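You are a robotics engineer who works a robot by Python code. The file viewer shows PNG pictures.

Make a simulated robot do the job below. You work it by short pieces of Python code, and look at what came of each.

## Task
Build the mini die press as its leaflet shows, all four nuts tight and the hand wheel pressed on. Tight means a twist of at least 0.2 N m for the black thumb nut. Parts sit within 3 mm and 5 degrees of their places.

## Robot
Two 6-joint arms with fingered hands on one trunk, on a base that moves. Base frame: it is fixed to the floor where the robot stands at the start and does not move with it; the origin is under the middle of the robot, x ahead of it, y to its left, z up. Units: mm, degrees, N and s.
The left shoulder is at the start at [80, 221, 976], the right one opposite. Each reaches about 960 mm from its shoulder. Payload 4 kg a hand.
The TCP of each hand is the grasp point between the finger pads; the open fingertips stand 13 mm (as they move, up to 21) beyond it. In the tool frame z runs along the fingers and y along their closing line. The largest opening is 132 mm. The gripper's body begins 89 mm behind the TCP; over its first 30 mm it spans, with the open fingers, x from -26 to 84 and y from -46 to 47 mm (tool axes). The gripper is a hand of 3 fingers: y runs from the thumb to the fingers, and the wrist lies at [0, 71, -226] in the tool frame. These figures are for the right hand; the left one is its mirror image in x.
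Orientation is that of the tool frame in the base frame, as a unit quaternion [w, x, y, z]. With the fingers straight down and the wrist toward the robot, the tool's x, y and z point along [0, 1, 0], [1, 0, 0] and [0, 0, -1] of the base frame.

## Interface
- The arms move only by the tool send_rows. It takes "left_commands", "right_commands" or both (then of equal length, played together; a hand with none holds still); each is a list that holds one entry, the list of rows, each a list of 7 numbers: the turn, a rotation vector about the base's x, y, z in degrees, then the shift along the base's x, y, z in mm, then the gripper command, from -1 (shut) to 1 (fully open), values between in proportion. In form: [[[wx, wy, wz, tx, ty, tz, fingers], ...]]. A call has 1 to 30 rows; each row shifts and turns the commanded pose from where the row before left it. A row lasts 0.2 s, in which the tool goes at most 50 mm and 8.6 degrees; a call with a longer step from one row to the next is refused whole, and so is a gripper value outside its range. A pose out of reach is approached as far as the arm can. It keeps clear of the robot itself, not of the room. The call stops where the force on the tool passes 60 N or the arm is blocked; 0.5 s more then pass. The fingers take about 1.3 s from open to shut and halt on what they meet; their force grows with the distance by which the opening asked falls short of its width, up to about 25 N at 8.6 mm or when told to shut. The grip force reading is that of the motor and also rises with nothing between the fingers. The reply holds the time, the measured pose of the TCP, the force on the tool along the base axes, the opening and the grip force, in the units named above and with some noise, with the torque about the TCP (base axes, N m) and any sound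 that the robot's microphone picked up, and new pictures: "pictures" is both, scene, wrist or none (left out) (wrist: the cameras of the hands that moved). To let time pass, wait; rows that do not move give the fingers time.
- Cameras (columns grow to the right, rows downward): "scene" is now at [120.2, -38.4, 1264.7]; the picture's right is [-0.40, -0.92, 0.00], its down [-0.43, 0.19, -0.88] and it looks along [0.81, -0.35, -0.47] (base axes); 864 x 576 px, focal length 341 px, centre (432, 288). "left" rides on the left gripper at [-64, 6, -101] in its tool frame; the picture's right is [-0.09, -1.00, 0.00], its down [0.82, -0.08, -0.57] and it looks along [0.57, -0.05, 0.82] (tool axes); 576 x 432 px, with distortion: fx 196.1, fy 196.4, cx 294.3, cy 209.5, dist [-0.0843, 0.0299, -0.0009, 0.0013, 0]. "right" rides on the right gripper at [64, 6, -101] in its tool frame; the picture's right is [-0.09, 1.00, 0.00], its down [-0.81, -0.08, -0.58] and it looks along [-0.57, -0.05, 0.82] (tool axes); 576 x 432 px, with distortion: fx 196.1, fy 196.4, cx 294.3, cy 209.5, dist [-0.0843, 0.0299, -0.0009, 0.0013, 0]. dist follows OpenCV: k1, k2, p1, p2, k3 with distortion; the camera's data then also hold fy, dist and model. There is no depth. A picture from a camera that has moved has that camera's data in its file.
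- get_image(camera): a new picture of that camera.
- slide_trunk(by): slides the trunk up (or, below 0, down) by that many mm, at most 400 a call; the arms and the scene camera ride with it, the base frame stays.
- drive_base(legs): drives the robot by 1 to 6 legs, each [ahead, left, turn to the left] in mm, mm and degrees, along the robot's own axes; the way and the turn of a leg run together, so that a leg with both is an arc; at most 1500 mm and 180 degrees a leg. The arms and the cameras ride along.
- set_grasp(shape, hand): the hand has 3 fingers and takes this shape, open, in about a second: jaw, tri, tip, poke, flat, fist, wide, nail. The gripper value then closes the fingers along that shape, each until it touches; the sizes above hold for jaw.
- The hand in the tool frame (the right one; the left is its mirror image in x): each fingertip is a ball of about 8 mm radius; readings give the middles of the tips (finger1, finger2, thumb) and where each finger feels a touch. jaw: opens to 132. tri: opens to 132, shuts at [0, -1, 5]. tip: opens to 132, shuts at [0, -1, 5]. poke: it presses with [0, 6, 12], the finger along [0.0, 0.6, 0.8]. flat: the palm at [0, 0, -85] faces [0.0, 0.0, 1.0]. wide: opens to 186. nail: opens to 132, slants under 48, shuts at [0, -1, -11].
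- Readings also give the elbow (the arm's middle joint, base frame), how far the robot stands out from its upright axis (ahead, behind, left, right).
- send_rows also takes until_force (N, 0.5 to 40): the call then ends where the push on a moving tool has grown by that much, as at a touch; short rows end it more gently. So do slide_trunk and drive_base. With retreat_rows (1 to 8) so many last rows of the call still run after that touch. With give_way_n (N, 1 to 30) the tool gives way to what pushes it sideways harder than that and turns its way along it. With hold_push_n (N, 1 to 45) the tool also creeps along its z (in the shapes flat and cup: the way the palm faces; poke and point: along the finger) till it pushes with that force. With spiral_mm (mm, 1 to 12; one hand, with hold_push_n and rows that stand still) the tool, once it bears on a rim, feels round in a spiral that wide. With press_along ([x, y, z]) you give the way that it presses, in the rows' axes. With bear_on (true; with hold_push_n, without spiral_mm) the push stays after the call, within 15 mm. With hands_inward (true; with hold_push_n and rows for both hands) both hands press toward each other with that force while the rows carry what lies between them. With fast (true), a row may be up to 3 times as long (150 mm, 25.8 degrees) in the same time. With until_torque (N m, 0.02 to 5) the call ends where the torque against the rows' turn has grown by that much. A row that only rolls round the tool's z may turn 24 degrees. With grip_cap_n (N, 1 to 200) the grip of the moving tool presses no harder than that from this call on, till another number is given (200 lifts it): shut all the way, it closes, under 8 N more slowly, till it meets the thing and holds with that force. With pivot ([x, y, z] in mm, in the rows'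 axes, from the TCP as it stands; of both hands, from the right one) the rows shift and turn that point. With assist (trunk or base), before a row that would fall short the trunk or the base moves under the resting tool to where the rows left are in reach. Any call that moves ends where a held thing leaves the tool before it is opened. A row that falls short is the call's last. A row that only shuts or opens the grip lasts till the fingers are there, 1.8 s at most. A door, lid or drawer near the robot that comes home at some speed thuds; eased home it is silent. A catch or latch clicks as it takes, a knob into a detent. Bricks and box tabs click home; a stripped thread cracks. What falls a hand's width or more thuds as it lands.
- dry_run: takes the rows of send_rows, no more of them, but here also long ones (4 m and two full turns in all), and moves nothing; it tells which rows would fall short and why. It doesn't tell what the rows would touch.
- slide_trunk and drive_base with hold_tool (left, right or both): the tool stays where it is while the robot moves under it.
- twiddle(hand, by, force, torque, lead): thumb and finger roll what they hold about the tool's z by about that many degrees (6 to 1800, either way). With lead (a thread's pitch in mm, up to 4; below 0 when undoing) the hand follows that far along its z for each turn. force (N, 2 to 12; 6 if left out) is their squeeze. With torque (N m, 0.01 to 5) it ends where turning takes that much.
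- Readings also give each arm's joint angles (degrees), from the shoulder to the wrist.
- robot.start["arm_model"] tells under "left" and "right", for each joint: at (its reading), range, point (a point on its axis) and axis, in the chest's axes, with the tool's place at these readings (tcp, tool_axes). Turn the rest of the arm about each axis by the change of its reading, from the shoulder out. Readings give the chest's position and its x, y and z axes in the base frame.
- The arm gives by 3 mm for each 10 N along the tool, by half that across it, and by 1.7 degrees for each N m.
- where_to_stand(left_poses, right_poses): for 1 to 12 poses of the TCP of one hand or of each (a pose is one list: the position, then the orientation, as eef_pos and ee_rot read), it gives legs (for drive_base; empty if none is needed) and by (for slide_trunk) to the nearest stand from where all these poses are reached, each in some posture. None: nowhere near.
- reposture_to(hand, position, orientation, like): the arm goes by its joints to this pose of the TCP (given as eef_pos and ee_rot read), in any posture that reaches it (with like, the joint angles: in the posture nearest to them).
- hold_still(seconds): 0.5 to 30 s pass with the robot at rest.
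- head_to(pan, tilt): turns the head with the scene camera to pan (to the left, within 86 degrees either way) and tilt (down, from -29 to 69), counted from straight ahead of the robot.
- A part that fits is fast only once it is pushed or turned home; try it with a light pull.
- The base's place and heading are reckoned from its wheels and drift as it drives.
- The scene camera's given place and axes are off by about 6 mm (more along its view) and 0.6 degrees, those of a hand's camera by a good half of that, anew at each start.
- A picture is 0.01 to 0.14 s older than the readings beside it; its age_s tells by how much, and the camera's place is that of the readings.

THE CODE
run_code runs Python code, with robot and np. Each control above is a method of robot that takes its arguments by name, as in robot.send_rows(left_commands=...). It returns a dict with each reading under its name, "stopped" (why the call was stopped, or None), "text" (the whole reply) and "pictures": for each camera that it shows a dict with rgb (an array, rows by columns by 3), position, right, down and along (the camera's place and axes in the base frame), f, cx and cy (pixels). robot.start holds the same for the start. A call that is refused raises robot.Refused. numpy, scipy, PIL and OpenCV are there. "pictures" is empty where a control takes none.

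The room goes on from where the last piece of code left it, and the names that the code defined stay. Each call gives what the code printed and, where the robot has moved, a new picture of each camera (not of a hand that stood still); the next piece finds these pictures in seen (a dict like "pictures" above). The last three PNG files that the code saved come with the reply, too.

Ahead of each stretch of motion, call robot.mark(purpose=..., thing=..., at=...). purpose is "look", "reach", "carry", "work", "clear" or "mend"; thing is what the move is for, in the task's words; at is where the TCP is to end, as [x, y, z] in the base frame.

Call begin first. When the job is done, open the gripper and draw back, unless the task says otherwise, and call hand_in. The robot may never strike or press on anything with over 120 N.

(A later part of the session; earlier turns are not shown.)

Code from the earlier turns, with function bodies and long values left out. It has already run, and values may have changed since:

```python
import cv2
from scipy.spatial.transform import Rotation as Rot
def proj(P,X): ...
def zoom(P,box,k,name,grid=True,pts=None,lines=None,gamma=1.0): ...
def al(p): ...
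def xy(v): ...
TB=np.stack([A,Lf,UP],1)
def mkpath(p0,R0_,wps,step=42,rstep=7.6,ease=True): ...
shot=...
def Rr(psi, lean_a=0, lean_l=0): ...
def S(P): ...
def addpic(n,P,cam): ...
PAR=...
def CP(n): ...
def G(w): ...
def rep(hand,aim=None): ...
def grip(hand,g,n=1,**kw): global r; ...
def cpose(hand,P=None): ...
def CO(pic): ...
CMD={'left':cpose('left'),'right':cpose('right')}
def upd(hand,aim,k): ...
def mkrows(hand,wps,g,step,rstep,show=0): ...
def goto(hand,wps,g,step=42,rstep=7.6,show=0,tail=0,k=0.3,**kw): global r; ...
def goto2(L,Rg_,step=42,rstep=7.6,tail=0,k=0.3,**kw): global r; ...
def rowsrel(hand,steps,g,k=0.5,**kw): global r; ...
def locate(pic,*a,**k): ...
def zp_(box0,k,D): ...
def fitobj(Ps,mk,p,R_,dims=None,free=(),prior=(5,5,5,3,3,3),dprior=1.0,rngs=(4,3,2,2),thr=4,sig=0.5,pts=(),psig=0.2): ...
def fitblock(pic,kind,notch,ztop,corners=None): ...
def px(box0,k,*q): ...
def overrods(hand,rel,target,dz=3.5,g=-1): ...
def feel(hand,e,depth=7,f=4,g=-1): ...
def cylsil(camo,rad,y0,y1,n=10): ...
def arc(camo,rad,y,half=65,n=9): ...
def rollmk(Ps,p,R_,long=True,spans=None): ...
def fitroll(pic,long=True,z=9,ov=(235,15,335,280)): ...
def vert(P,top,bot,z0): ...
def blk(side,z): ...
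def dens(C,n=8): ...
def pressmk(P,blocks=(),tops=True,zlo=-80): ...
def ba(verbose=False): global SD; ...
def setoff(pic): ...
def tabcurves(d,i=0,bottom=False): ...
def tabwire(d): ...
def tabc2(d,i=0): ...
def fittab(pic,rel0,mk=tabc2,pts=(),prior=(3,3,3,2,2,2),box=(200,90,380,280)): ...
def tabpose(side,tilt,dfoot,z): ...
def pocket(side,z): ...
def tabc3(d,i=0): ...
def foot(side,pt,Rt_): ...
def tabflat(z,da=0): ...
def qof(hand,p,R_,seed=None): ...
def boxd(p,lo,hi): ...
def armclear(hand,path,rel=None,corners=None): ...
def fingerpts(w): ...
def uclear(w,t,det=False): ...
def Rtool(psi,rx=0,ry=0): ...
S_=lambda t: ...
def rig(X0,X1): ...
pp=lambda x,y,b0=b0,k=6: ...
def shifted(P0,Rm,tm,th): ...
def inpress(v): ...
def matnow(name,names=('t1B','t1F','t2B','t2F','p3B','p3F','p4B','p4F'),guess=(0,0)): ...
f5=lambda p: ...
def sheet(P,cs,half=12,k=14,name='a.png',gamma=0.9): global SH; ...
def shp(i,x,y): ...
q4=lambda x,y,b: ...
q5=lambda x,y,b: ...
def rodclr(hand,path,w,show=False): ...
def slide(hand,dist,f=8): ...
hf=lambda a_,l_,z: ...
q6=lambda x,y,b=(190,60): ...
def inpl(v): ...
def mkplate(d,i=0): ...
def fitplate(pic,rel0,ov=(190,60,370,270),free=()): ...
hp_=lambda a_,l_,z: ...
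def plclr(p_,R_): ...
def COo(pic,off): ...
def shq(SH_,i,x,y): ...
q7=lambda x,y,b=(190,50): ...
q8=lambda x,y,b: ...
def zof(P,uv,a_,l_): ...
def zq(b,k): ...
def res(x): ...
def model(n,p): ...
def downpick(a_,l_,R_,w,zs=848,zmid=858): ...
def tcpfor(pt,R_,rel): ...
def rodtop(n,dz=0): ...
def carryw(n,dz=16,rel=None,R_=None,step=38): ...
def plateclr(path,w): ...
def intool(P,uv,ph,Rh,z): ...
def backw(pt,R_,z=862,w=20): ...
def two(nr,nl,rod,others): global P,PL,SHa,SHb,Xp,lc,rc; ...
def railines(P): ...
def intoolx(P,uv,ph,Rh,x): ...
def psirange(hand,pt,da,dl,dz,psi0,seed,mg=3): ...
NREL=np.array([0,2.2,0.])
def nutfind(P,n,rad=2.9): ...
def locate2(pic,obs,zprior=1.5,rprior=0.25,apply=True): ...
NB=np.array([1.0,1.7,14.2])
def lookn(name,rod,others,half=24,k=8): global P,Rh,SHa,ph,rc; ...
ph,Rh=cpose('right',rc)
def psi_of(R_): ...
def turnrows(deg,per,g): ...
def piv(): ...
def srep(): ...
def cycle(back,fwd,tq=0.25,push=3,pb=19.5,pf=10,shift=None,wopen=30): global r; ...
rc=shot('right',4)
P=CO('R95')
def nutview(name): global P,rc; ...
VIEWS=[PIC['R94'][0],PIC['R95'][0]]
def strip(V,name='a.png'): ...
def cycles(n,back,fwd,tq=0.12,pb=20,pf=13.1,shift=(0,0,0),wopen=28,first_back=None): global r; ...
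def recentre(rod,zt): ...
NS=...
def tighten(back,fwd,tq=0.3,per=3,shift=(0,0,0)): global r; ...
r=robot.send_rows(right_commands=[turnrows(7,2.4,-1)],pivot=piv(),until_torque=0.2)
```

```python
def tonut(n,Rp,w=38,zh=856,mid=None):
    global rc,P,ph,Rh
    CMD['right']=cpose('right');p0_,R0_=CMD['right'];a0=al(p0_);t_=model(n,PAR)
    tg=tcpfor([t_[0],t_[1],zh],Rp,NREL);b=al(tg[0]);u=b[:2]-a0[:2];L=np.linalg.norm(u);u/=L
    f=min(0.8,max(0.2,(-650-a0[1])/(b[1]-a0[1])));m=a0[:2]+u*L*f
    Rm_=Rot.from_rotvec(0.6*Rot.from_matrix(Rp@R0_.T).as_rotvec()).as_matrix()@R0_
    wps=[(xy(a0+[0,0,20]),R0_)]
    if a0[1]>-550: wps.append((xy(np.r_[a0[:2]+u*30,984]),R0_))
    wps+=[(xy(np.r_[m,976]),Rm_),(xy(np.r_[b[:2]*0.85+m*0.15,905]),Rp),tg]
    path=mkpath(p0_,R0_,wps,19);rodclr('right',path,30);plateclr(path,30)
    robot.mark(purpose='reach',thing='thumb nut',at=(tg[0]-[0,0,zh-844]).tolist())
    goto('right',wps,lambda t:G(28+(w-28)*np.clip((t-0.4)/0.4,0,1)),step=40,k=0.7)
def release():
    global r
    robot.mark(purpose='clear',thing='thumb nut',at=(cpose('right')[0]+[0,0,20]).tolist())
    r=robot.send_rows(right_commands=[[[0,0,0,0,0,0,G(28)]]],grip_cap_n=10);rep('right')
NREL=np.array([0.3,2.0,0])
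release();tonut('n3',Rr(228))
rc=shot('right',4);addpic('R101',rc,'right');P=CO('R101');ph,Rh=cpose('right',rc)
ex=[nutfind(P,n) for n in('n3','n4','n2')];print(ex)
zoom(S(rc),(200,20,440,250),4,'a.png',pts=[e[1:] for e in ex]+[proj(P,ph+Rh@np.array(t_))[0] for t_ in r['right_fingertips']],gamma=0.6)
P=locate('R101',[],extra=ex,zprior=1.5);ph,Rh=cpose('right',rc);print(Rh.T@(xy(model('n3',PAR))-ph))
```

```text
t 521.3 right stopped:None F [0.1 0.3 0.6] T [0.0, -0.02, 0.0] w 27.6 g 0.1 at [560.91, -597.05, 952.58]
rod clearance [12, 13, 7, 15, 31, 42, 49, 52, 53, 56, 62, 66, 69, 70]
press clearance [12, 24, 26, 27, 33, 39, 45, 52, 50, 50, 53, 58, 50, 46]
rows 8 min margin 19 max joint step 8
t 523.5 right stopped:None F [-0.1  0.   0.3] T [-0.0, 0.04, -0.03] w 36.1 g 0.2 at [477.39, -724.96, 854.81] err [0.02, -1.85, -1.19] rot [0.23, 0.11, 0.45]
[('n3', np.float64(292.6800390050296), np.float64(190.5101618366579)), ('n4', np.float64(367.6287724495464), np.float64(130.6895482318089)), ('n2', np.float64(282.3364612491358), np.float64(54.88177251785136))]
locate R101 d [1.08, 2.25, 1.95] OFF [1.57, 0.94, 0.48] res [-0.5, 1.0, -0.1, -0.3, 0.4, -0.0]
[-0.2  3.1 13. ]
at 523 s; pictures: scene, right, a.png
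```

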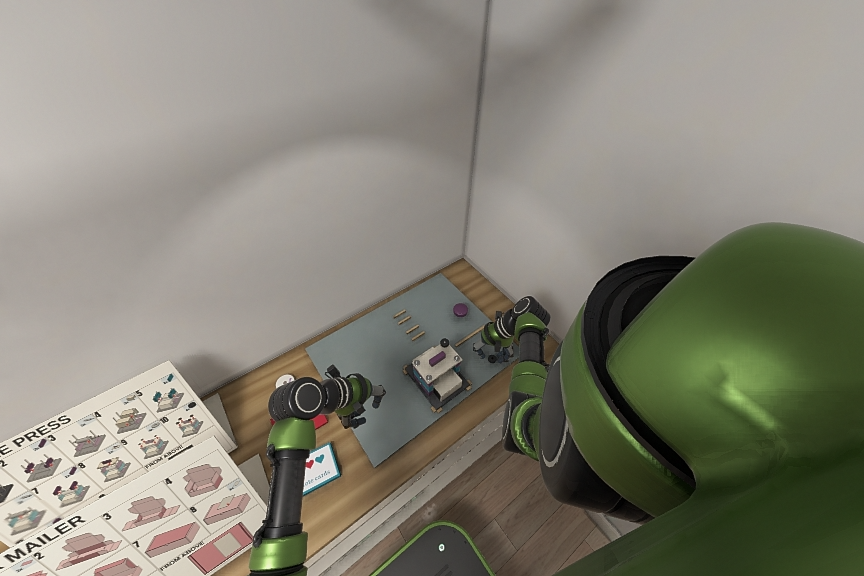

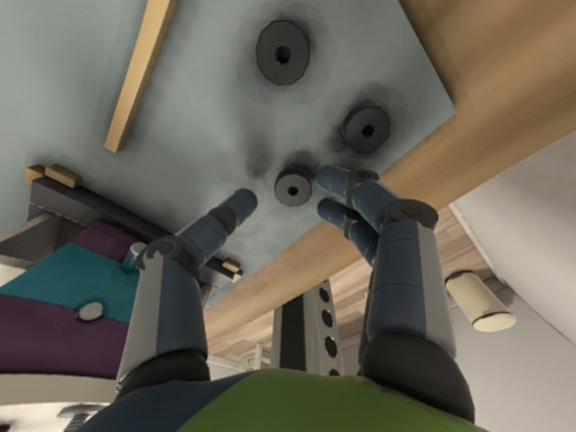

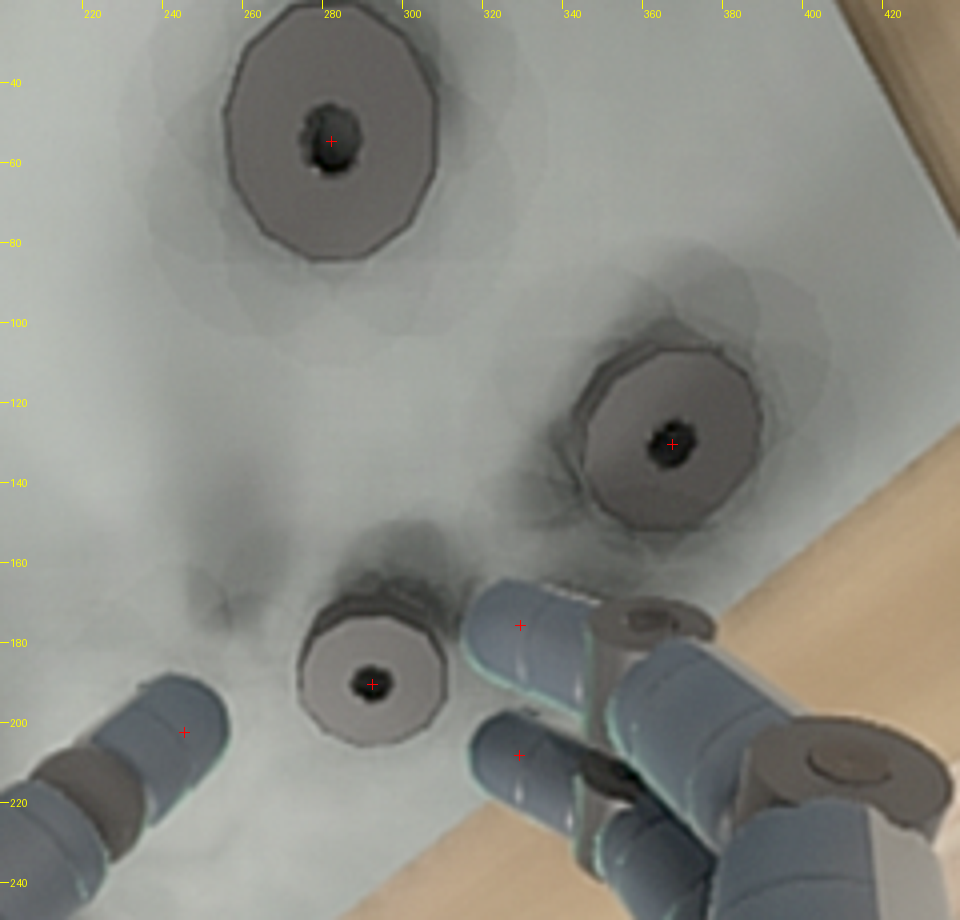

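```python
def picknut(n,Rp):
    global rc,P,ph,Rh,NB
    t_=model(n,PAR);CMD['right']=cpose('right');c_=al(tcpfor([t_[0],t_[1],844],Rp,NREL)[0])-al(CMD['right'][0]);print(c_)
    dz=c_[2]-0.3
    rowsrel('right',[(c_[0]*.6,c_[1]*.6,dz*.3),(c_[0]*.4,c_[1]*.4,dz*.3),(0,0,dz*.19),(0,0,dz*.12),(0,0,dz*.09)],G(36),until_force=2,k=1)
    grip('right',-1,n=2,grip_cap_n=10)
    rc=shot('right',4);addpic('Rp'+n,rc,'right');P=CO('Rp'+n);ph,Rh=cpose('right',rc)
def holecentre(P,uv=(290,200)):
    g=P['rgb'].astype(float).mean(2);u0,v0=uv;h=9;sub=cv2.GaussianBlur(g,(0,0),2)[v0-h:v0+h+1,u0-h:u0+h+1];j,i=np.unravel_index(sub.argmin(),sub.shape);u0+=i-h;v0+=j-h;h=8
    sub=g[v0-h:v0+h+1,u0-h:u0+h+1];bg=np.percentile(sub,75);w=np.clip(bg-sub-0.25*(bg-sub.min()),0,0.35*(bg-sub.min()));yy,xx=np.mgrid[-h:h+1,-h:h+1]
    return np.array([u0+(w*xx).sum()/w.sum(),v0+(w*yy).sum()/w.sum()])
def carrynut(rod,Rp,Rt,via):
    CMD['right']=cpose('right');p0_,R0_=CMD['right'];a0=al(p0_);Rn=Rt@Rp.T@R0_
    tg=tcpfor(rodtop(rod,9),Rn,NB);b=al(tg[0]);dw=Rot.from_matrix(Rn@R0_.T).as_rotvec();Ri=lambda f:Rot.from_rotvec(dw*f).as_matrix()@R0_
    u=b[:2]-np.array(via[-1][0][:2]);u/=np.linalg.norm(u)
    wps=[(xy(a0+[0,0,18]),R0_)]+[(xy(v),Ri(f)) for v,f in via]+[(xy(b+np.r_[-u*8,4]),Rn),tg]
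    path=mkpath(p0_,R0_,wps,19);rodclr('right',path,20);plateclr(path,20)
    robot.mark(purpose='carry',thing='thumb nut',at=(tg[0]-[0,0,20]).tolist())
    goto('right',wps,-1,step=36,k=0.6)
picknut('n3',Rr(228))
uv=holecentre(P);q_=intool(P,uv,ph,Rh,0.6);print(uv,q_);NB=q_+[0,0,13.6]
if 14<r['right_gripper_width']<23 and np.abs(q_[:2]-[0.8,1.8]).max()<2.5:
    carrynut('FL',Rr(228),Rr(261),[([483,-700,925],0.25),([492,-640,982],0.55),([499,-560,984],0.9)])
    rc=shot('right',4);addpic('R102',rc,'right');P=CO('R102');ph,Rh=cpose('right',rc);print(al(ph+Rh@NB)-rodtop('FL'))
    lc=shot('left',4);addpic('L59',lc,'left');PL=CO('L59')
    zoom(S(rc),(220,60,420,260),5,'a.png',pts=[proj(P,xy(rodtop(n)))[0] for n in('BR','FR','BL','FL')],gamma=0.8)
    zoom(S(lc),(430,90,550,210),8,'b.png',pts=[proj(PL,xy(rodtop(n)))[0] for n in('BR','FR','BL','FL')]+[proj(PL,ph+Rh@q_)[0]],gamma=0.7)
```

```text
[ -1.1  -0.4 -12.8]
t 525.3 right stopped:stopped in row 5 (right hand): the force on the tool changed by as much as was asked; the commanded pose now lies on the row's line, as far along as the tool got F [-0.5  0.3  0.1] T [-0.01, 0.01, 0.01] w 34.3 g 0.1 at [479.98, -722.05, 843.52] err [2.61, 1.06, -0.18] rot [-0.2, -0.1, -0.21]
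  > right_touch: [[12.0, 24.6, 15.5], -, -]
  > stopped in row 5 (right hand): the force on the tool changed by as much as was asked; the commanded pose now lies on the row's line, as far along as the tool got
t 526.5 right stopped:None F [-0.3  0.   0.6] T [0.01, -0.0, -0.02] w 17.9 g 9.8 at [477.83, -721.81, 843.62]
  > right_touch: [[10.8, 11.7, 5.2], [-8.6, 11.7, 4.6], [0.2, -11.9, 3.5]]
  tips [[12.7, 17.0, 5.2], [-12.3, 16.8, 5.5], [0.1, -16.8, 3.7]]
[289.8 201.6] [-0.1  1.6  0.6]
rod clearance [72, 71, 65, 57, 49, 44, 43, 38, 32, 21, 15, 20, 14, 19, 25, 15, 14, 15]
press clearance [47, 55, 57, 50, 46, 48, 47, 41, 37, 34, 33, 24, 23, 20, 18, 16, 13, 10]
rows 10 min margin 4 max joint step 8
t 529.1 right stopped:None F [-0.3 -1.   0.2] T [0.01, -0.01, 0.02] w 17.4 g 9.6 at [502.14, -500.51, 977.64] err [-0.8, 0.01, 1.7] rot [0.17, -0.22, -0.38]
  > right_touch: [[9.3, 12.5, 5.0], [-9.0, 11.8, 5.0], [0.1, -10.0, 3.9]]
[-0.8  0.1 10.7]
at 529 s; pictures: scene, right, a.png, b.png
```

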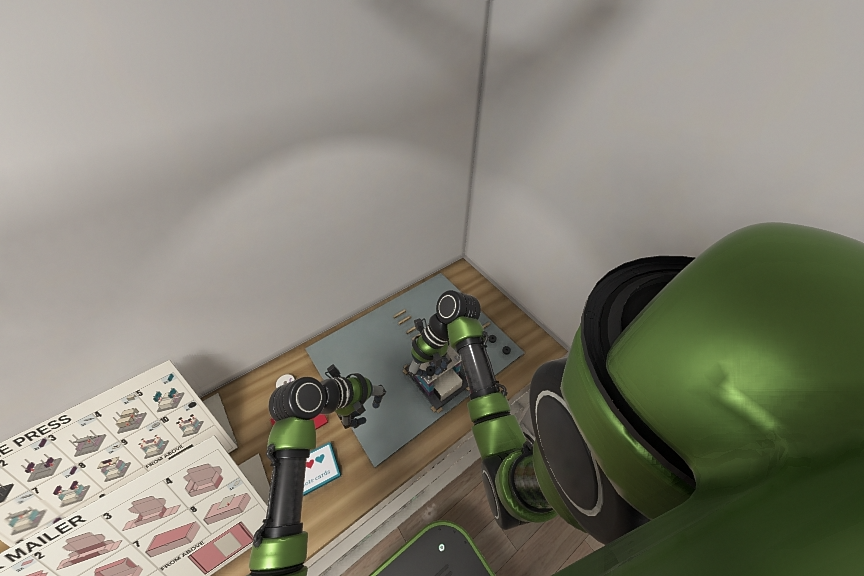

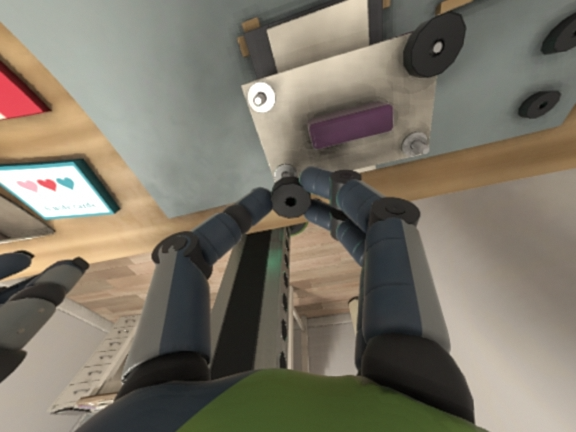

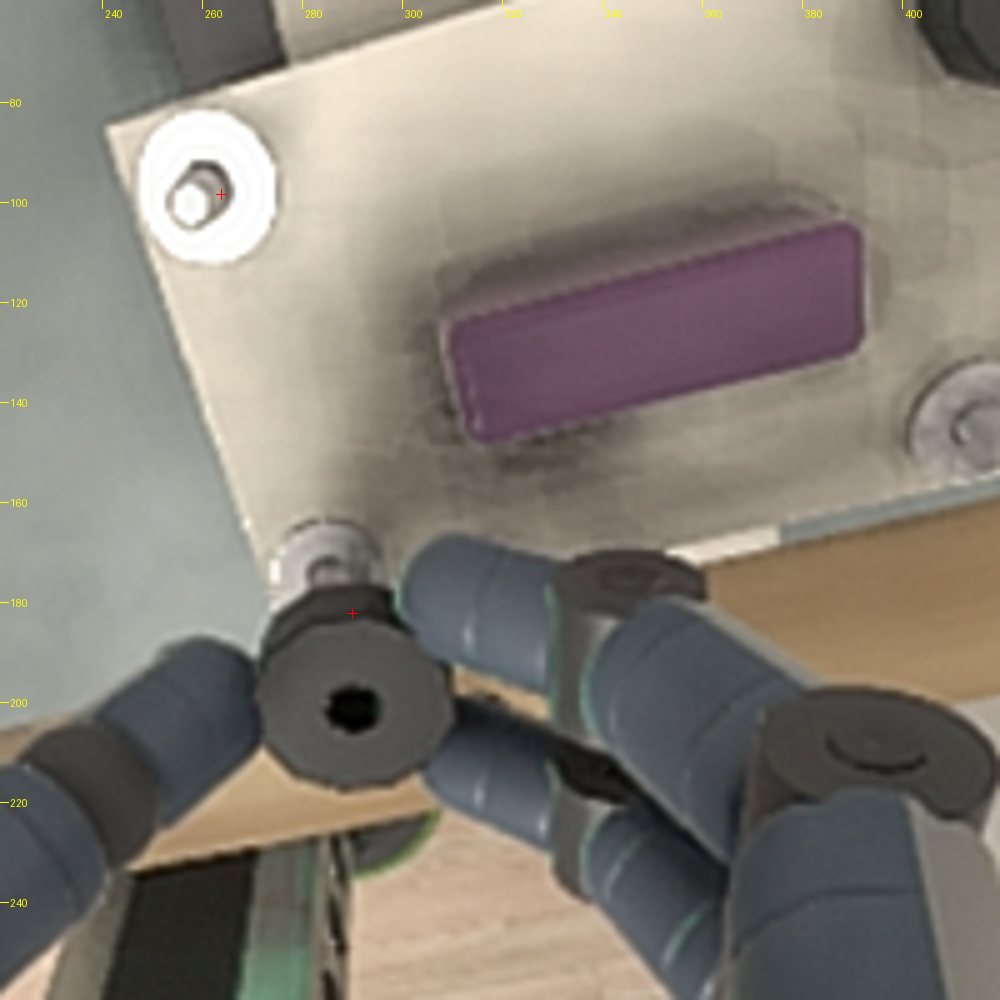

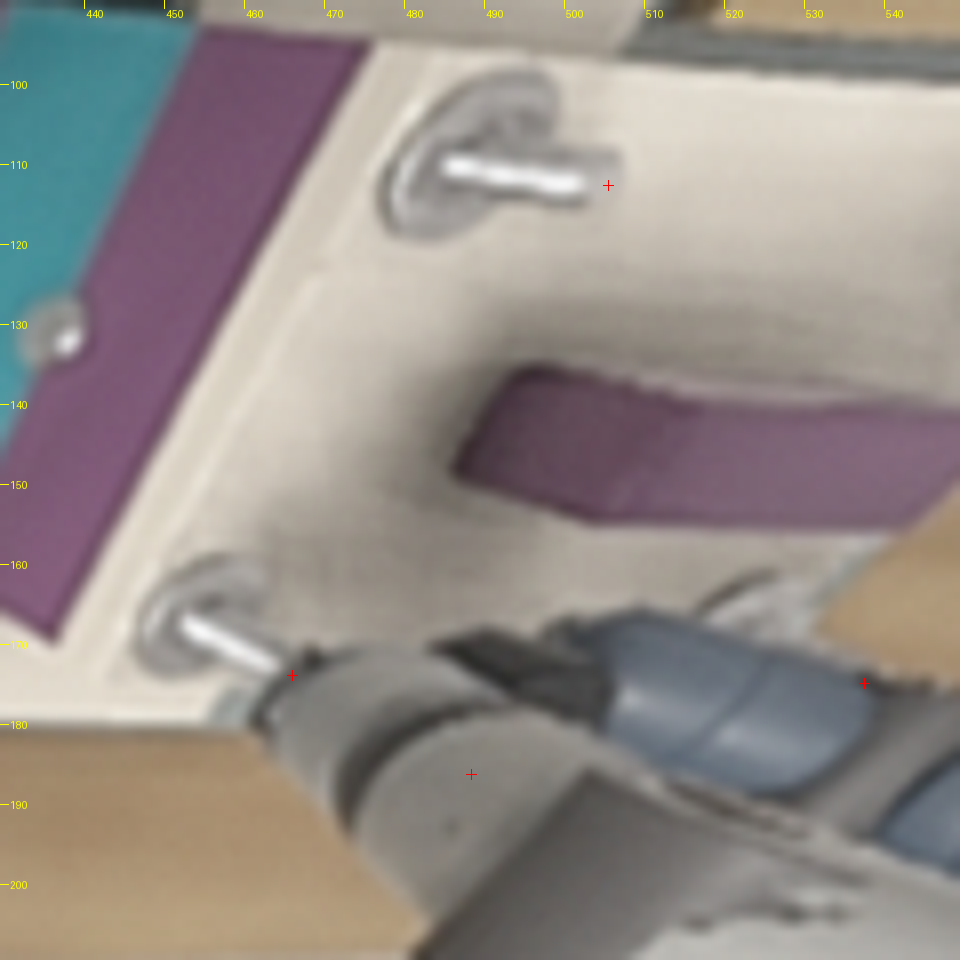

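```python
sheet(rc,[(258,99),(437,47),(418,147),(285,175)],half=20,k=9,name='a.png',gamma=1.1);SHa=list(SH)
```

```text
at 529 s; pictures: a.png
```

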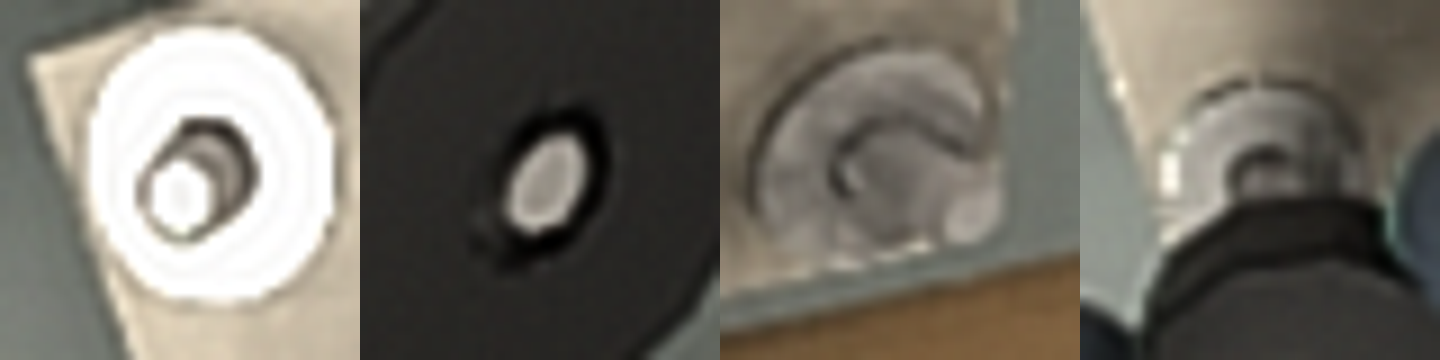

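```python
P=locate2('R102',[(rodtop('BL'),shq(SHa,0,180,197)),(rodtop('BR'),shq(SHa,1,547,182)),(rodtop('FR'),shq(SHa,2,972,213)),(rodtop('BL',-15.1),shq(SHa,0,210,166)),(rodtop('FL',-15.1),shq(SHa,3,1263,178))],zprior=2.5)
ph,Rh=cpose('right',rc);uv=holecentre(P);q_=intool(P,uv,ph,Rh,0.6);NB=q_+[0,0,13.6];o_=al(ph+Rh@NB)-rodtop('FL');print(q_,o_)
```

```text
locate2 R102 d [-0.25, -3.81, -0.65] rot [-0.03, 0.12, 0.07] OFF [1.33, -2.87, -0.17] res [-0.2, -0.5, -0.1, -0.2, -0.1, 0.2, 0.2, 0.3, 0.7, 0.1]
[0.  1.9 0.6] [-1.  -4.1 10. ]
at 529 s; pictures: none, as the robot has not moved
```

```python
CMD['right']=cpose('right')
rowsrel('right',[(0.6,2.4,-2.5),(0.4,1.7,-2.5),(0,0,-1)],-1,k=1)
rc=shot('right',4);addpic('R103',rc,'right');P=CO('R103');ph,Rh=cpose('right',rc);print(al(ph+Rh@NB)-rodtop('FL'))
sheet(rc,[proj(P,xy(rodtop(n)))[0] for n in('BL','BR','FR')],half=20,k=9,name='a.png',gamma=1.1);SHa=list(SH)
```

```text
t 529.9 right stopped:None F [ 0.4 -0.6  1.2] T [0.02, 0.03, -0.02] w 17.4 g 10.0 at [502.74, -500.47, 973.0] err [-0.15, -0.25, 2.02] rot [0.0, 0.02, -0.09]
  > right_touch: [[8.5, 12.6, 5.2], [-9.2, 12.0, 4.2], [0.4, -9.8, 3.4]]
[-0.1 -0.2  6.1]
at 530 s; pictures: scene, right, a.png
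```

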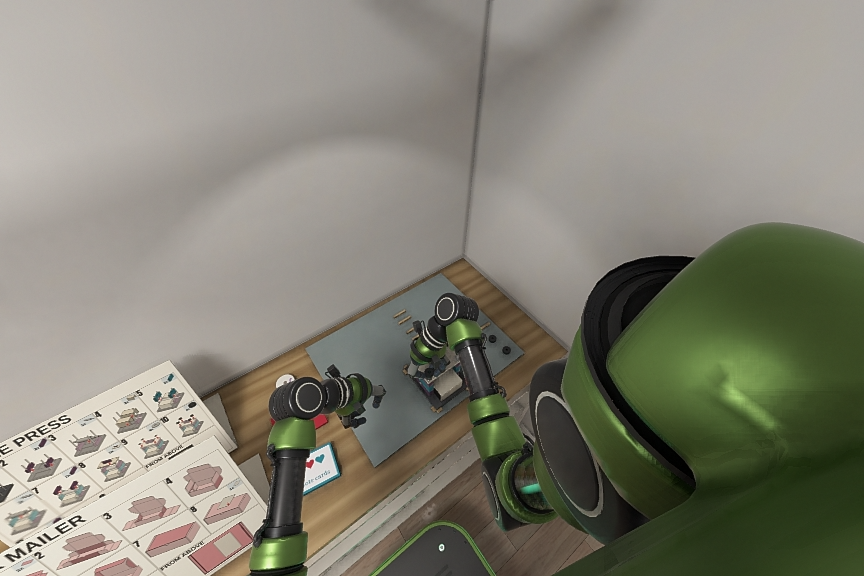

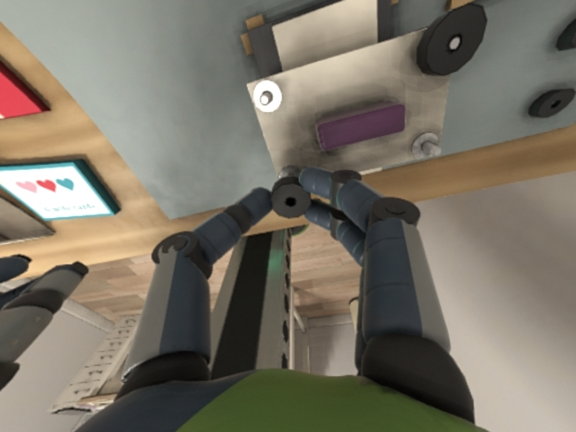

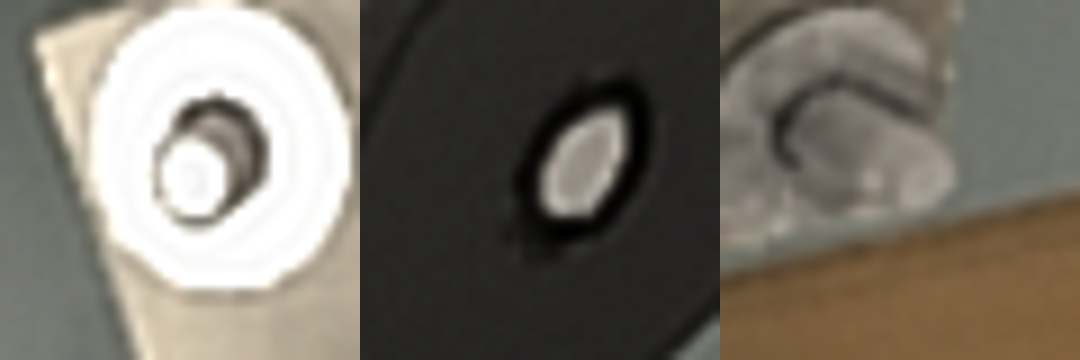

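```python
P=locate2('R103',[(rodtop('BL'),shq(SHa,0,194,178)),(rodtop('BR'),shq(SHa,1,582,163)),(rodtop('FR'),shq(SHa,2,926,178)),(rodtop('BL',-15.1),shq(SHa,0,222,145))],zprior=2.5)
ph,Rh=cpose('right',rc);o_=al(ph+Rh@NB)-rodtop('FL');print(o_)
def seat(o_):
    assert np.abs(o_[:2]).max()<2.5
    CMD['right']=cpose('right');n=int(np.ceil((o_[2]+11.5+2.5-1.5)/1.5))
    rowsrel('right',[(-o_[0],-o_[1],-1.5)]+[(0,0,-1.5)]*n,-1,until_force=4,k=1)
seat(o_)
lookn('R104','FL',('BL','FR'))
```

```text
locate2 R103 d [-0.54, 0.92, -1.0] rot [0.0, 0.06, 0.07] OFF [0.78, -1.95, -1.17] res [0.1, -0.2, -0.0, -0.4, -0.3, 0.3, 0.1, 0.8]
[-0.7  0.7  5.1]
t 533.1 right stopped:stopped in row 13 (right hand): the force on the tool changed by as much as was asked; the commanded pose now lies on the row's line, as far along as the tool got F [-0.2  1.1  1. ] T [-0.02, 0.02, -0.02] w 17.9 g 9.8 at [503.01, -499.83, 954.36] err [0.16, 0.41, 1.86] rot [-0.0, -0.03, 0.09]
  > right_touch: [[9.0, 11.4, 4.5], [-9.5, 12.1, 4.7], [0.3, -11.4, 4.5]]
  > stopped in row 13 (right hand): the force on the tool changed by as much as was asked; the commanded pose now lies on the row's line, as far along as the tool got
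nut bottom - tip [  0.2   0.4 -12.6]
at 533 s; pictures: scene, right, a.png
```

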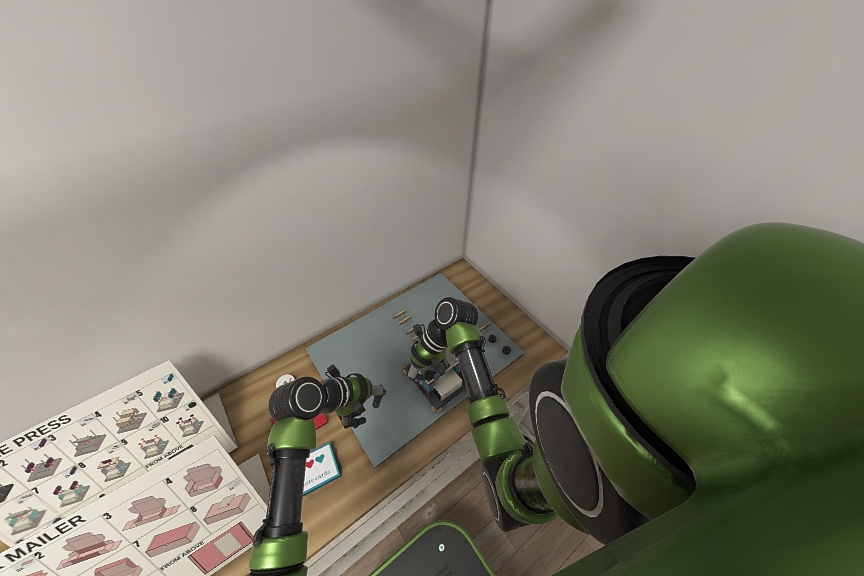

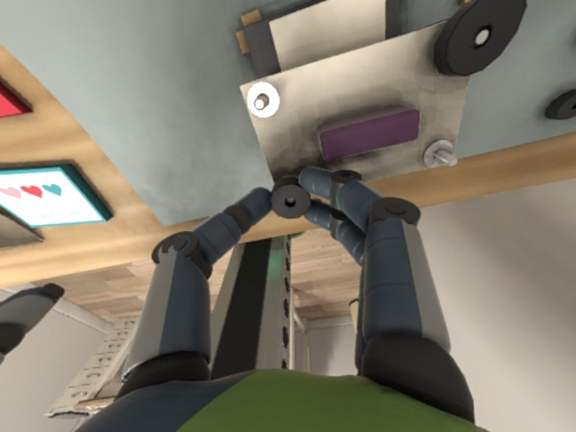

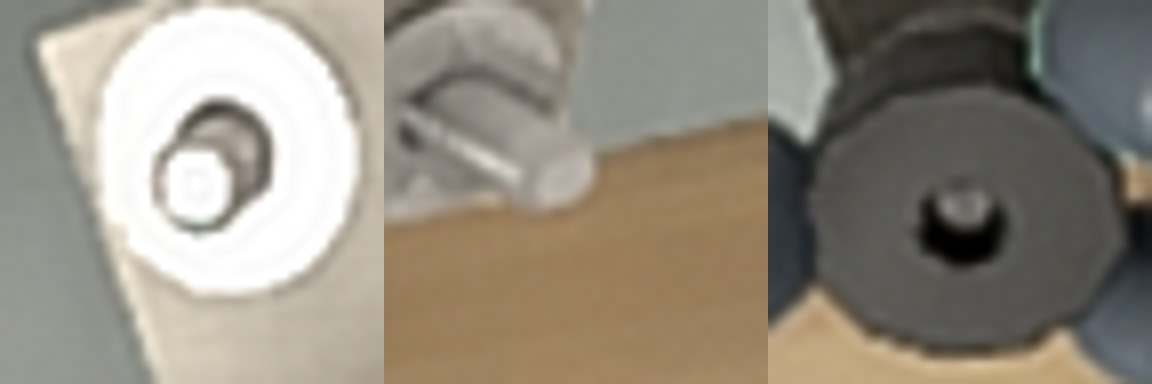

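```python
robot.mark(purpose='work',thing='thumb nut',at=cpose('right')[0].tolist())
NB=np.array([0.4,1.7,14.2])
r=robot.send_rows(right_commands=[turnrows(77,9.7,-1)],pivot=piv(),hold_push_n=3,until_torque=0.2);srep();NS=1
VIEWS=[nutview('R105')]
for i in range(3):
    if r['stopped']:break
    cycles(2,77,77,shift=recentre('FL',953.8-0.3*i));NS+=2
    VIEWS.append(nutview('R105_%d'%i))
strip(VIEWS);print(NS)
lc=shot('left',4);zoom(S(lc),(430,130,520,210),10,'b.png',gamma=0.7)
```

```text
t 535.2 right stopped:None F [-1.7 -1.5  2.3] T [0.03, -0.02, 0.02] w 17.9 g 9.6 at [504.11, -502.54, 954.12]
  > right_touch: [[9.4, 10.9, 5.0], [-8.6, 13.3, 4.9], [-1.8, -9.9, 3.2]]
  psi 184.3 axis [ 502.4 -503.1  939.9] q [14.6, -12.1, 0.0, 110.0, 14.0, -60.2, 157.9]
t 544.0 right stopped:None F [-3.5 -2.8  0.2] T [-0.03, 0.04, 0.04] w 18.1 g 9.5 at [503.96, -501.97, 951.95]
  > right_touch: [[7.2, 12.7, 4.9], [-8.1, 10.5, 4.6], [1.0, -10.0, 2.9]]
  psi 184.2 axis [ 502.3 -502.5  937.8] q [14.4, -12.2, 0.0, 109.7, 13.8, -59.7, 158.0]
t 552.6 right stopped:None F [-2.  -1.7 -0.2] T [0.01, 0.02, 0.02] w 15.7 g 10.0 at [505.49, -502.35, 953.77]
  > right_touch: [[6.8, 12.2, 5.1], [-6.9, 12.0, 6.4], [-0.3, -8.5, 4.1]]
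  psi 184.2 axis [ 503.8 -503.   939.6] q [14.3, -12.2, 0.0, 109.9, 13.6, -59.7, 158.1]
t 561.7 right stopped:None F [-2.6 -2.9  0.1] T [-0.04, 0.05, 0.05] w 16.8 g 9.9 at [504.05, -502.67, 952.55]
  > right_touch: [[9.0, 11.6, 4.5], [-8.1, 12.5, 5.4], [-1.6, -9.9, 4.0]]
  psi 184.2 axis [ 502.4 -503.3  938.4] q [14.5, -12.2, 0.0, 109.7, 13.8, -59.7, 157.9]
7
at 562 s; pictures: scene, right, a.png, b.png
```

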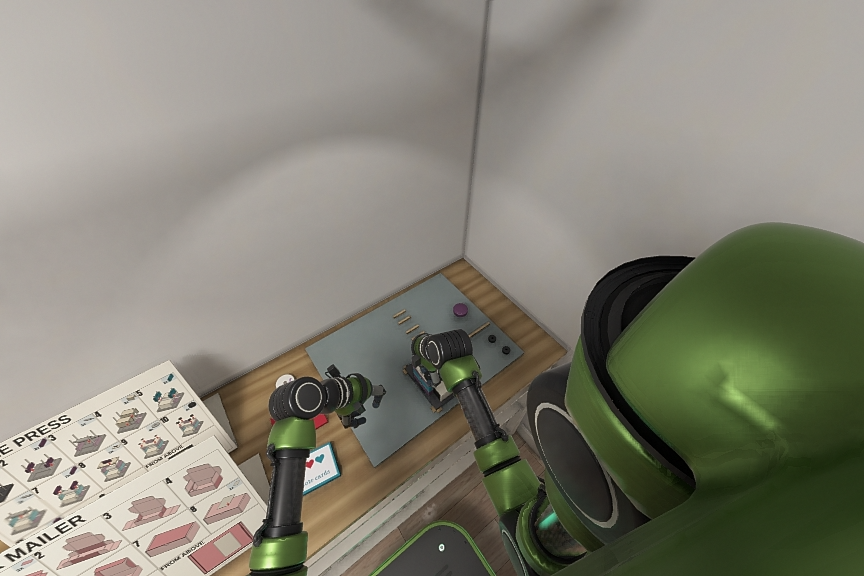

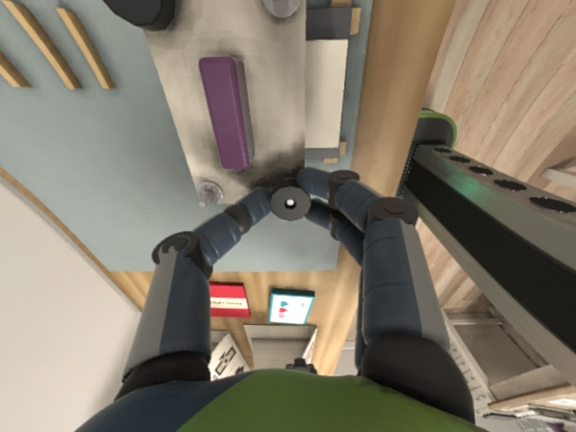

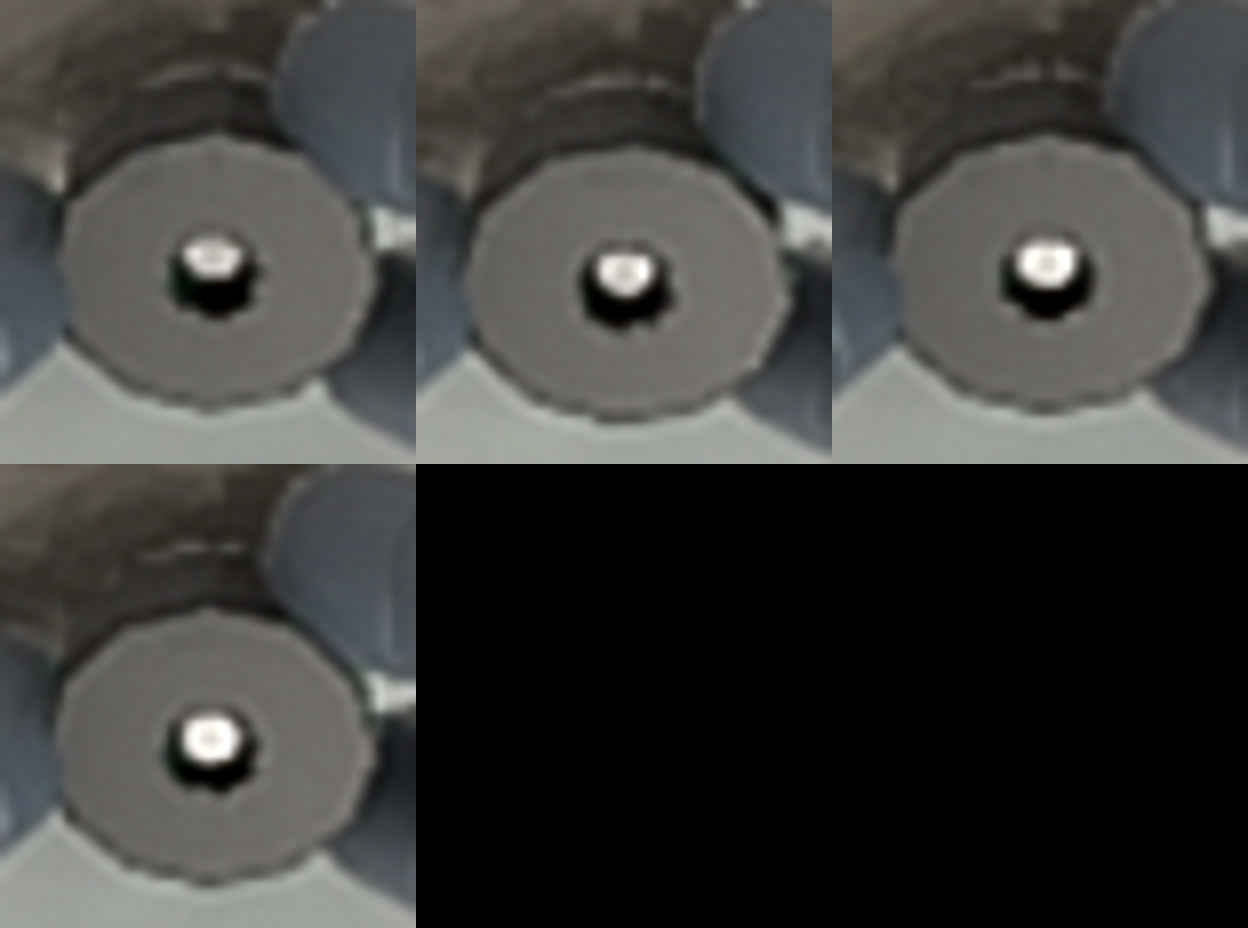

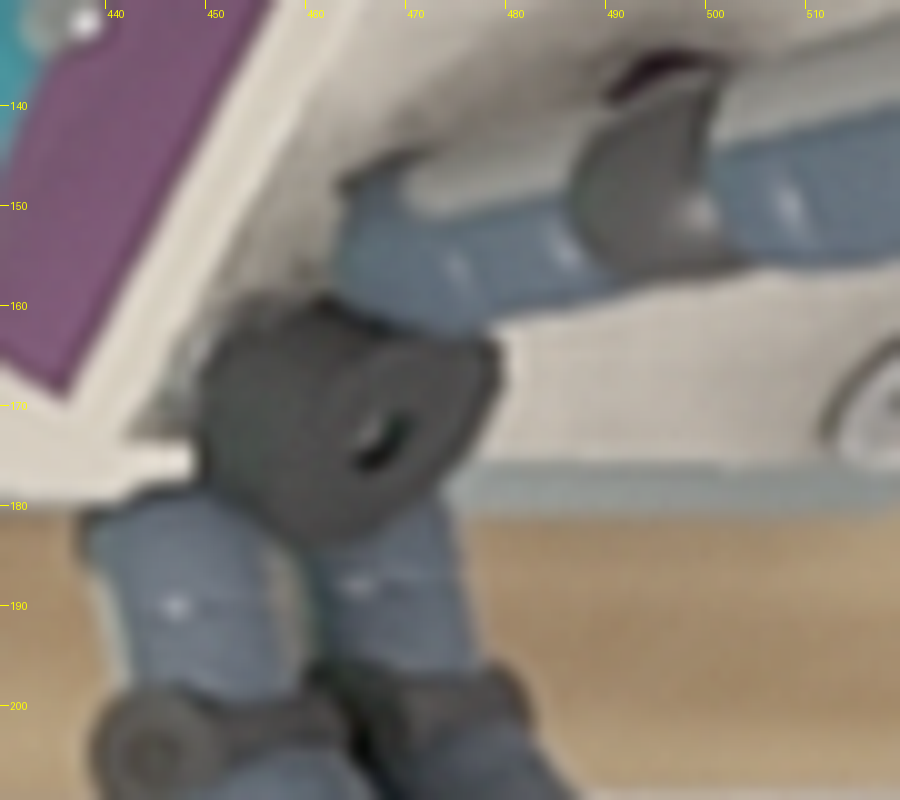

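```python
def recf(zt):
    F=TB.T@np.array(r['right_force']);d=np.where(np.abs(F[:2])>2,0.2*F[:2],0)
    return [d[0],d[1],0.5*(zt-al(cpose('right')[0])[2])]
for i in range(9):
    cycles(2,77,77,shift=recf(953.0));NS+=2
    VIEWS.append(nutview('R106_%d'%i))
    if r['stopped']:break
strip(VIEWS);print(NS)
lc=shot('left',4);zoom(S(lc),(430,130,520,210),10,'b.png',gamma=0.7)
```

```text
t 570.3 right stopped:None F [-0.7  2.5 -0.2] T [0.05, 0.01, 0.02] w 17.4 g 10.0 at [505.23, -501.52, 952.77]
  > right_touch: [[8.3, 11.2, 5.4], [-8.4, 10.9, 5.5], [1.3, -11.1, 3.4]]
  psi 184.3 axis [ 503.6 -502.1  938.6] q [14.5, -12.4, 0.0, 109.9, 14.0, -59.6, 157.6]
t 578.8 right stopped:None F [ 0.9  1.  -0.2] T [-0.01, -0.01, -0.03] w 16.1 g 10.3 at [505.31, -501.92, 952.6]
  > right_touch: [[6.9, 11.8, 5.7], [-7.7, 10.8, 5.3], [-0.5, -10.3, 4.1]]
  psi 184.4 axis [ 503.7 -502.5  938.4] q [14.6, -12.4, 0.0, 109.8, 14.1, -59.6, 157.5]
t 587.4 right stopped:None F [ 0.4 -0.6 -0.9] T [0.03, 0.01, 0.06] w 16.8 g 10.7 at [503.33, -502.03, 951.56]
  > right_touch: [[8.1, 11.2, 5.4], [-7.1, 12.5, 5.5], [-1.1, -11.3, 2.7]]
  psi 184.5 axis [ 501.8 -502.6  937.4] q [14.7, -12.5, 0.0, 109.9, 14.4, -59.3, 157.4]
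t 596.3 right stopped:None F [-0.4 -0.6 -0.3] T [-0.04, 0.01, 0.03] w 19.2 g 10.0 at [504.41, -502.48, 952.88]
  > right_touch: [[7.7, 11.4, 4.3], [-9.4, 10.9, 5.7], [-0.1, -11.0, 3.0]]
  psi 184.5 axis [ 502.8 -503.   938.7] q [14.7, -12.3, 0.0, 109.7, 14.3, -59.7, 157.4]
t 604.9 right stopped:None F [-0.4  0.8  0.2] T [-0.01, 0.08, 0.02] w 18.2 g 9.4 at [503.28, -502.58, 952.42]
  > right_touch: [[6.7, 13.5, 5.1], [-8.2, 10.4, 4.8], [1.3, -11.7, 3.5]]
  psi 184.6 axis [ 501.6 -503.2  938.2] q [14.5, -12.4, 0.0, 109.9, 14.3, -59.5, 157.3]
t 613.0 right stopped:None F [ 0.5  1.2 -0.6] T [0.0, 0.03, 0.01] w 16.3 g 9.8 at [503.78, -502.02, 952.28]
  > right_touch: [[8.3, 11.8, 4.9], [-7.0, 10.9, 4.9], [-0.1, -9.9, 4.3]]
  psi 184.5 axis [ 502.1 -502.5  938.1] q [14.7, -12.3, 0.0, 109.7, 14.4, -59.7, 157.3]
t 621.9 right stopped:stopped in row 24 (right hand): the torque grew by the amount asked; the commanded pose is now the measured one F [ 0.  -0.8 -0.2] T [-0.01, 0.03, 0.04] w 17.5 g 9.7 at [503.59, -502.04, 951.99]
  > right_touch: [[8.5, 9.8, 5.1], [-7.8, 11.7, 4.8], [-0.5, -10.1, 3.7]]
  > stopped in row 24 (right hand): the torque grew by the amount asked; the commanded pose is now the measured one
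  psi 197.4 axis [ 502.1 -502.9  937.8] q [17.3, -11.2, 0.0, 108.7, 24.0, -65.0, 141.0]
21
at 622 s; pictures: scene, right, a.png, b.png
```

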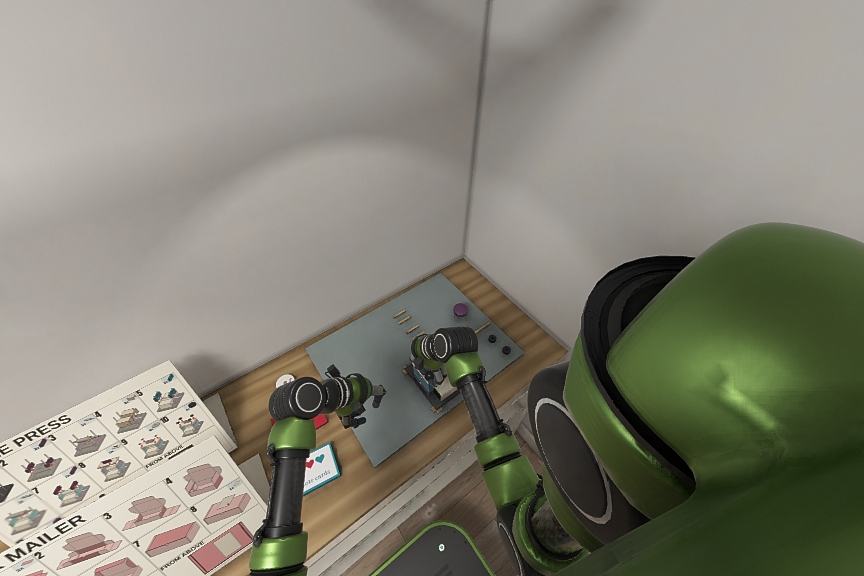

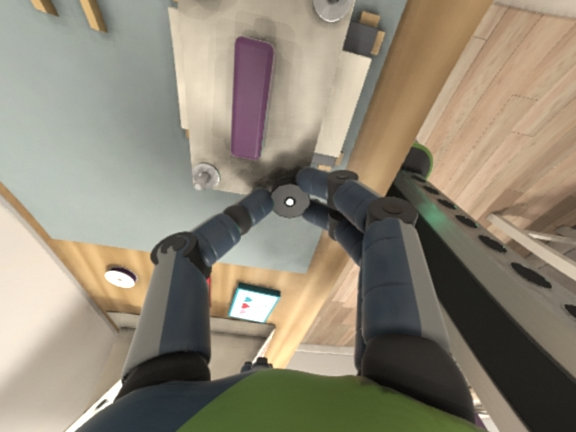

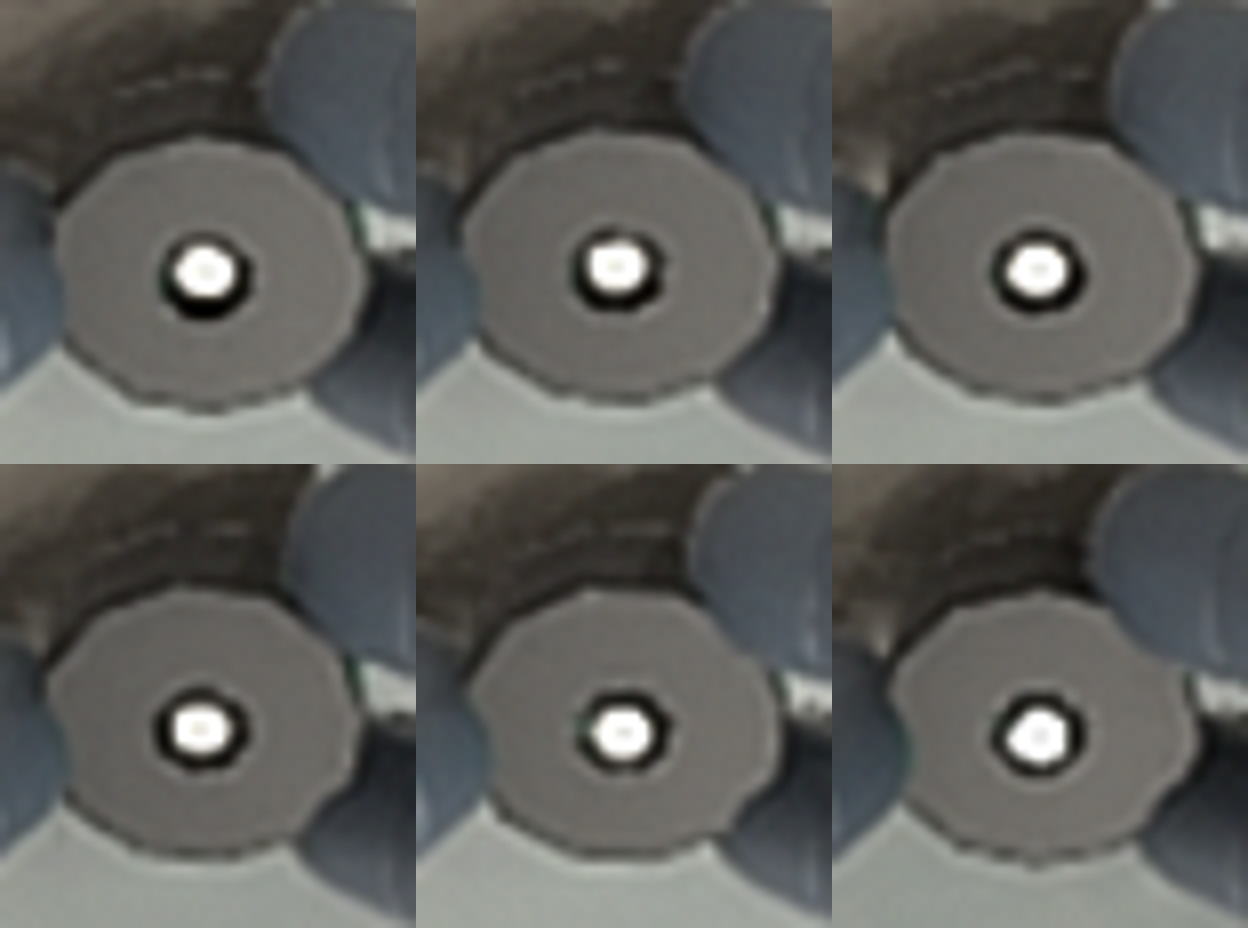

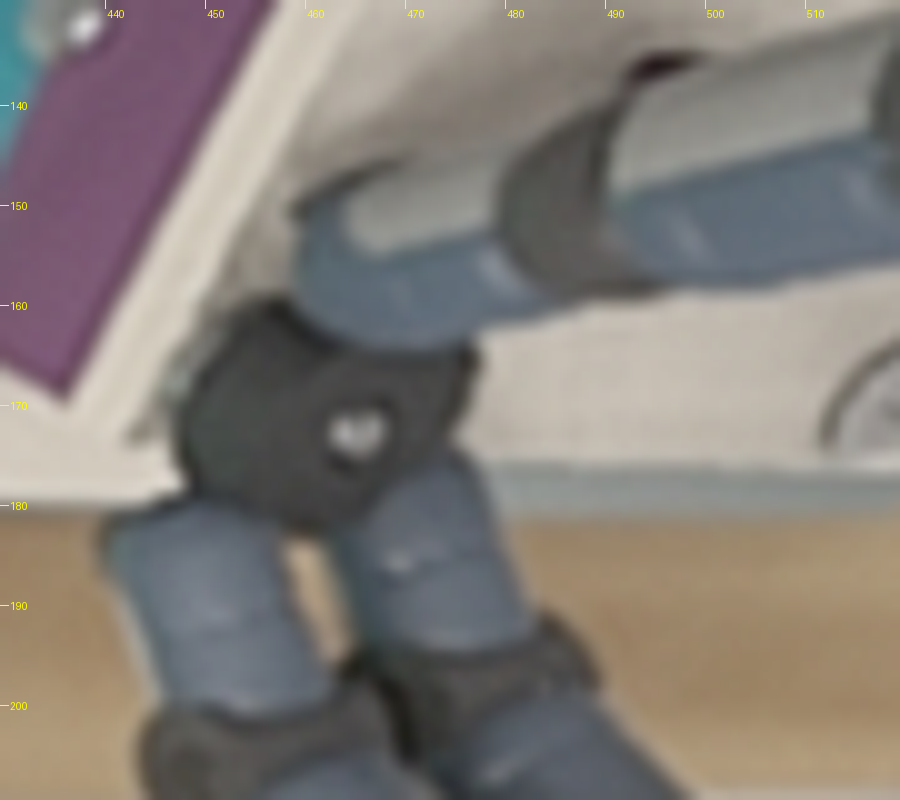

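```python
def tighten(back,fwd,target=0.33,per=3,shift=(0,0,0)):
    global r
    if back:
        rb=turnrows(-back,20,G(28))
        for x in rb: x[3:6]=(TB@np.array(shift,float)/len(rb)).tolist()
        rows=[[0,0,0,0,0,0,G(28)]]+rb+[[0,0,0,0,0,0,-1]]*2
    else: rows=[[0,0,0,0,0,0,-1]]*2
    r=robot.send_rows(right_commands=[rows],pivot=piv(),grip_cap_n=25);srep()
    p0=psi_of(cpose('right')[1]);t0=r['right_torque'][2]
    r=robot.send_rows(right_commands=[turnrows(fwd,per,-1)],pivot=piv(),until_torque=float(np.clip(target-t0,0.1,0.48)));srep();print('turned',p0-psi_of(cpose('right')[1]))
tighten(50,60)
VIEWS.append(nutview('R107'));strip(VIEWS[-2:])
```

```text
t 625.9 right stopped:None F [ 0.3  1.7 -0.8] T [-0.07, -0.02, -0.02] w 17.5 g 23.8 at [501.5, -501.74, 952.94]
  > right_touch: [[8.1, 10.4, 5.3], [-7.8, 10.5, 5.2], [-0.5, -11.2, 3.0]]
  psi 246.9 axis [ 501.1 -503.4  938.7] q [22.2, -3.3, 0.0, 101.1, 40.4, -95.7, 95.4]
t 631.3 right stopped:stopped in row 20 (right hand): the torque grew by the amount asked; the commanded pose is now the measured one F [-1.   1.3  0.2] T [-0.02, 0.05, 0.22] w 17.2 g 24.7 at [503.88, -502.13, 952.21]
  > right_touch: [[7.5, 10.0, 4.8], [-8.8, 11.2, 4.9], [0.4, -11.2, 3.4]]
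  > stopped in row 20 (right hand): the torque grew by the amount asked; the commanded pose is now the measured one
  psi 191.1 axis [ 502.3 -502.9  938. ] q [16.1, -11.7, 0.0, 109.2, 19.5, -62.2, 148.8]
turned 55.85489427934837
at 631 s; pictures: scene, right, a.png
```

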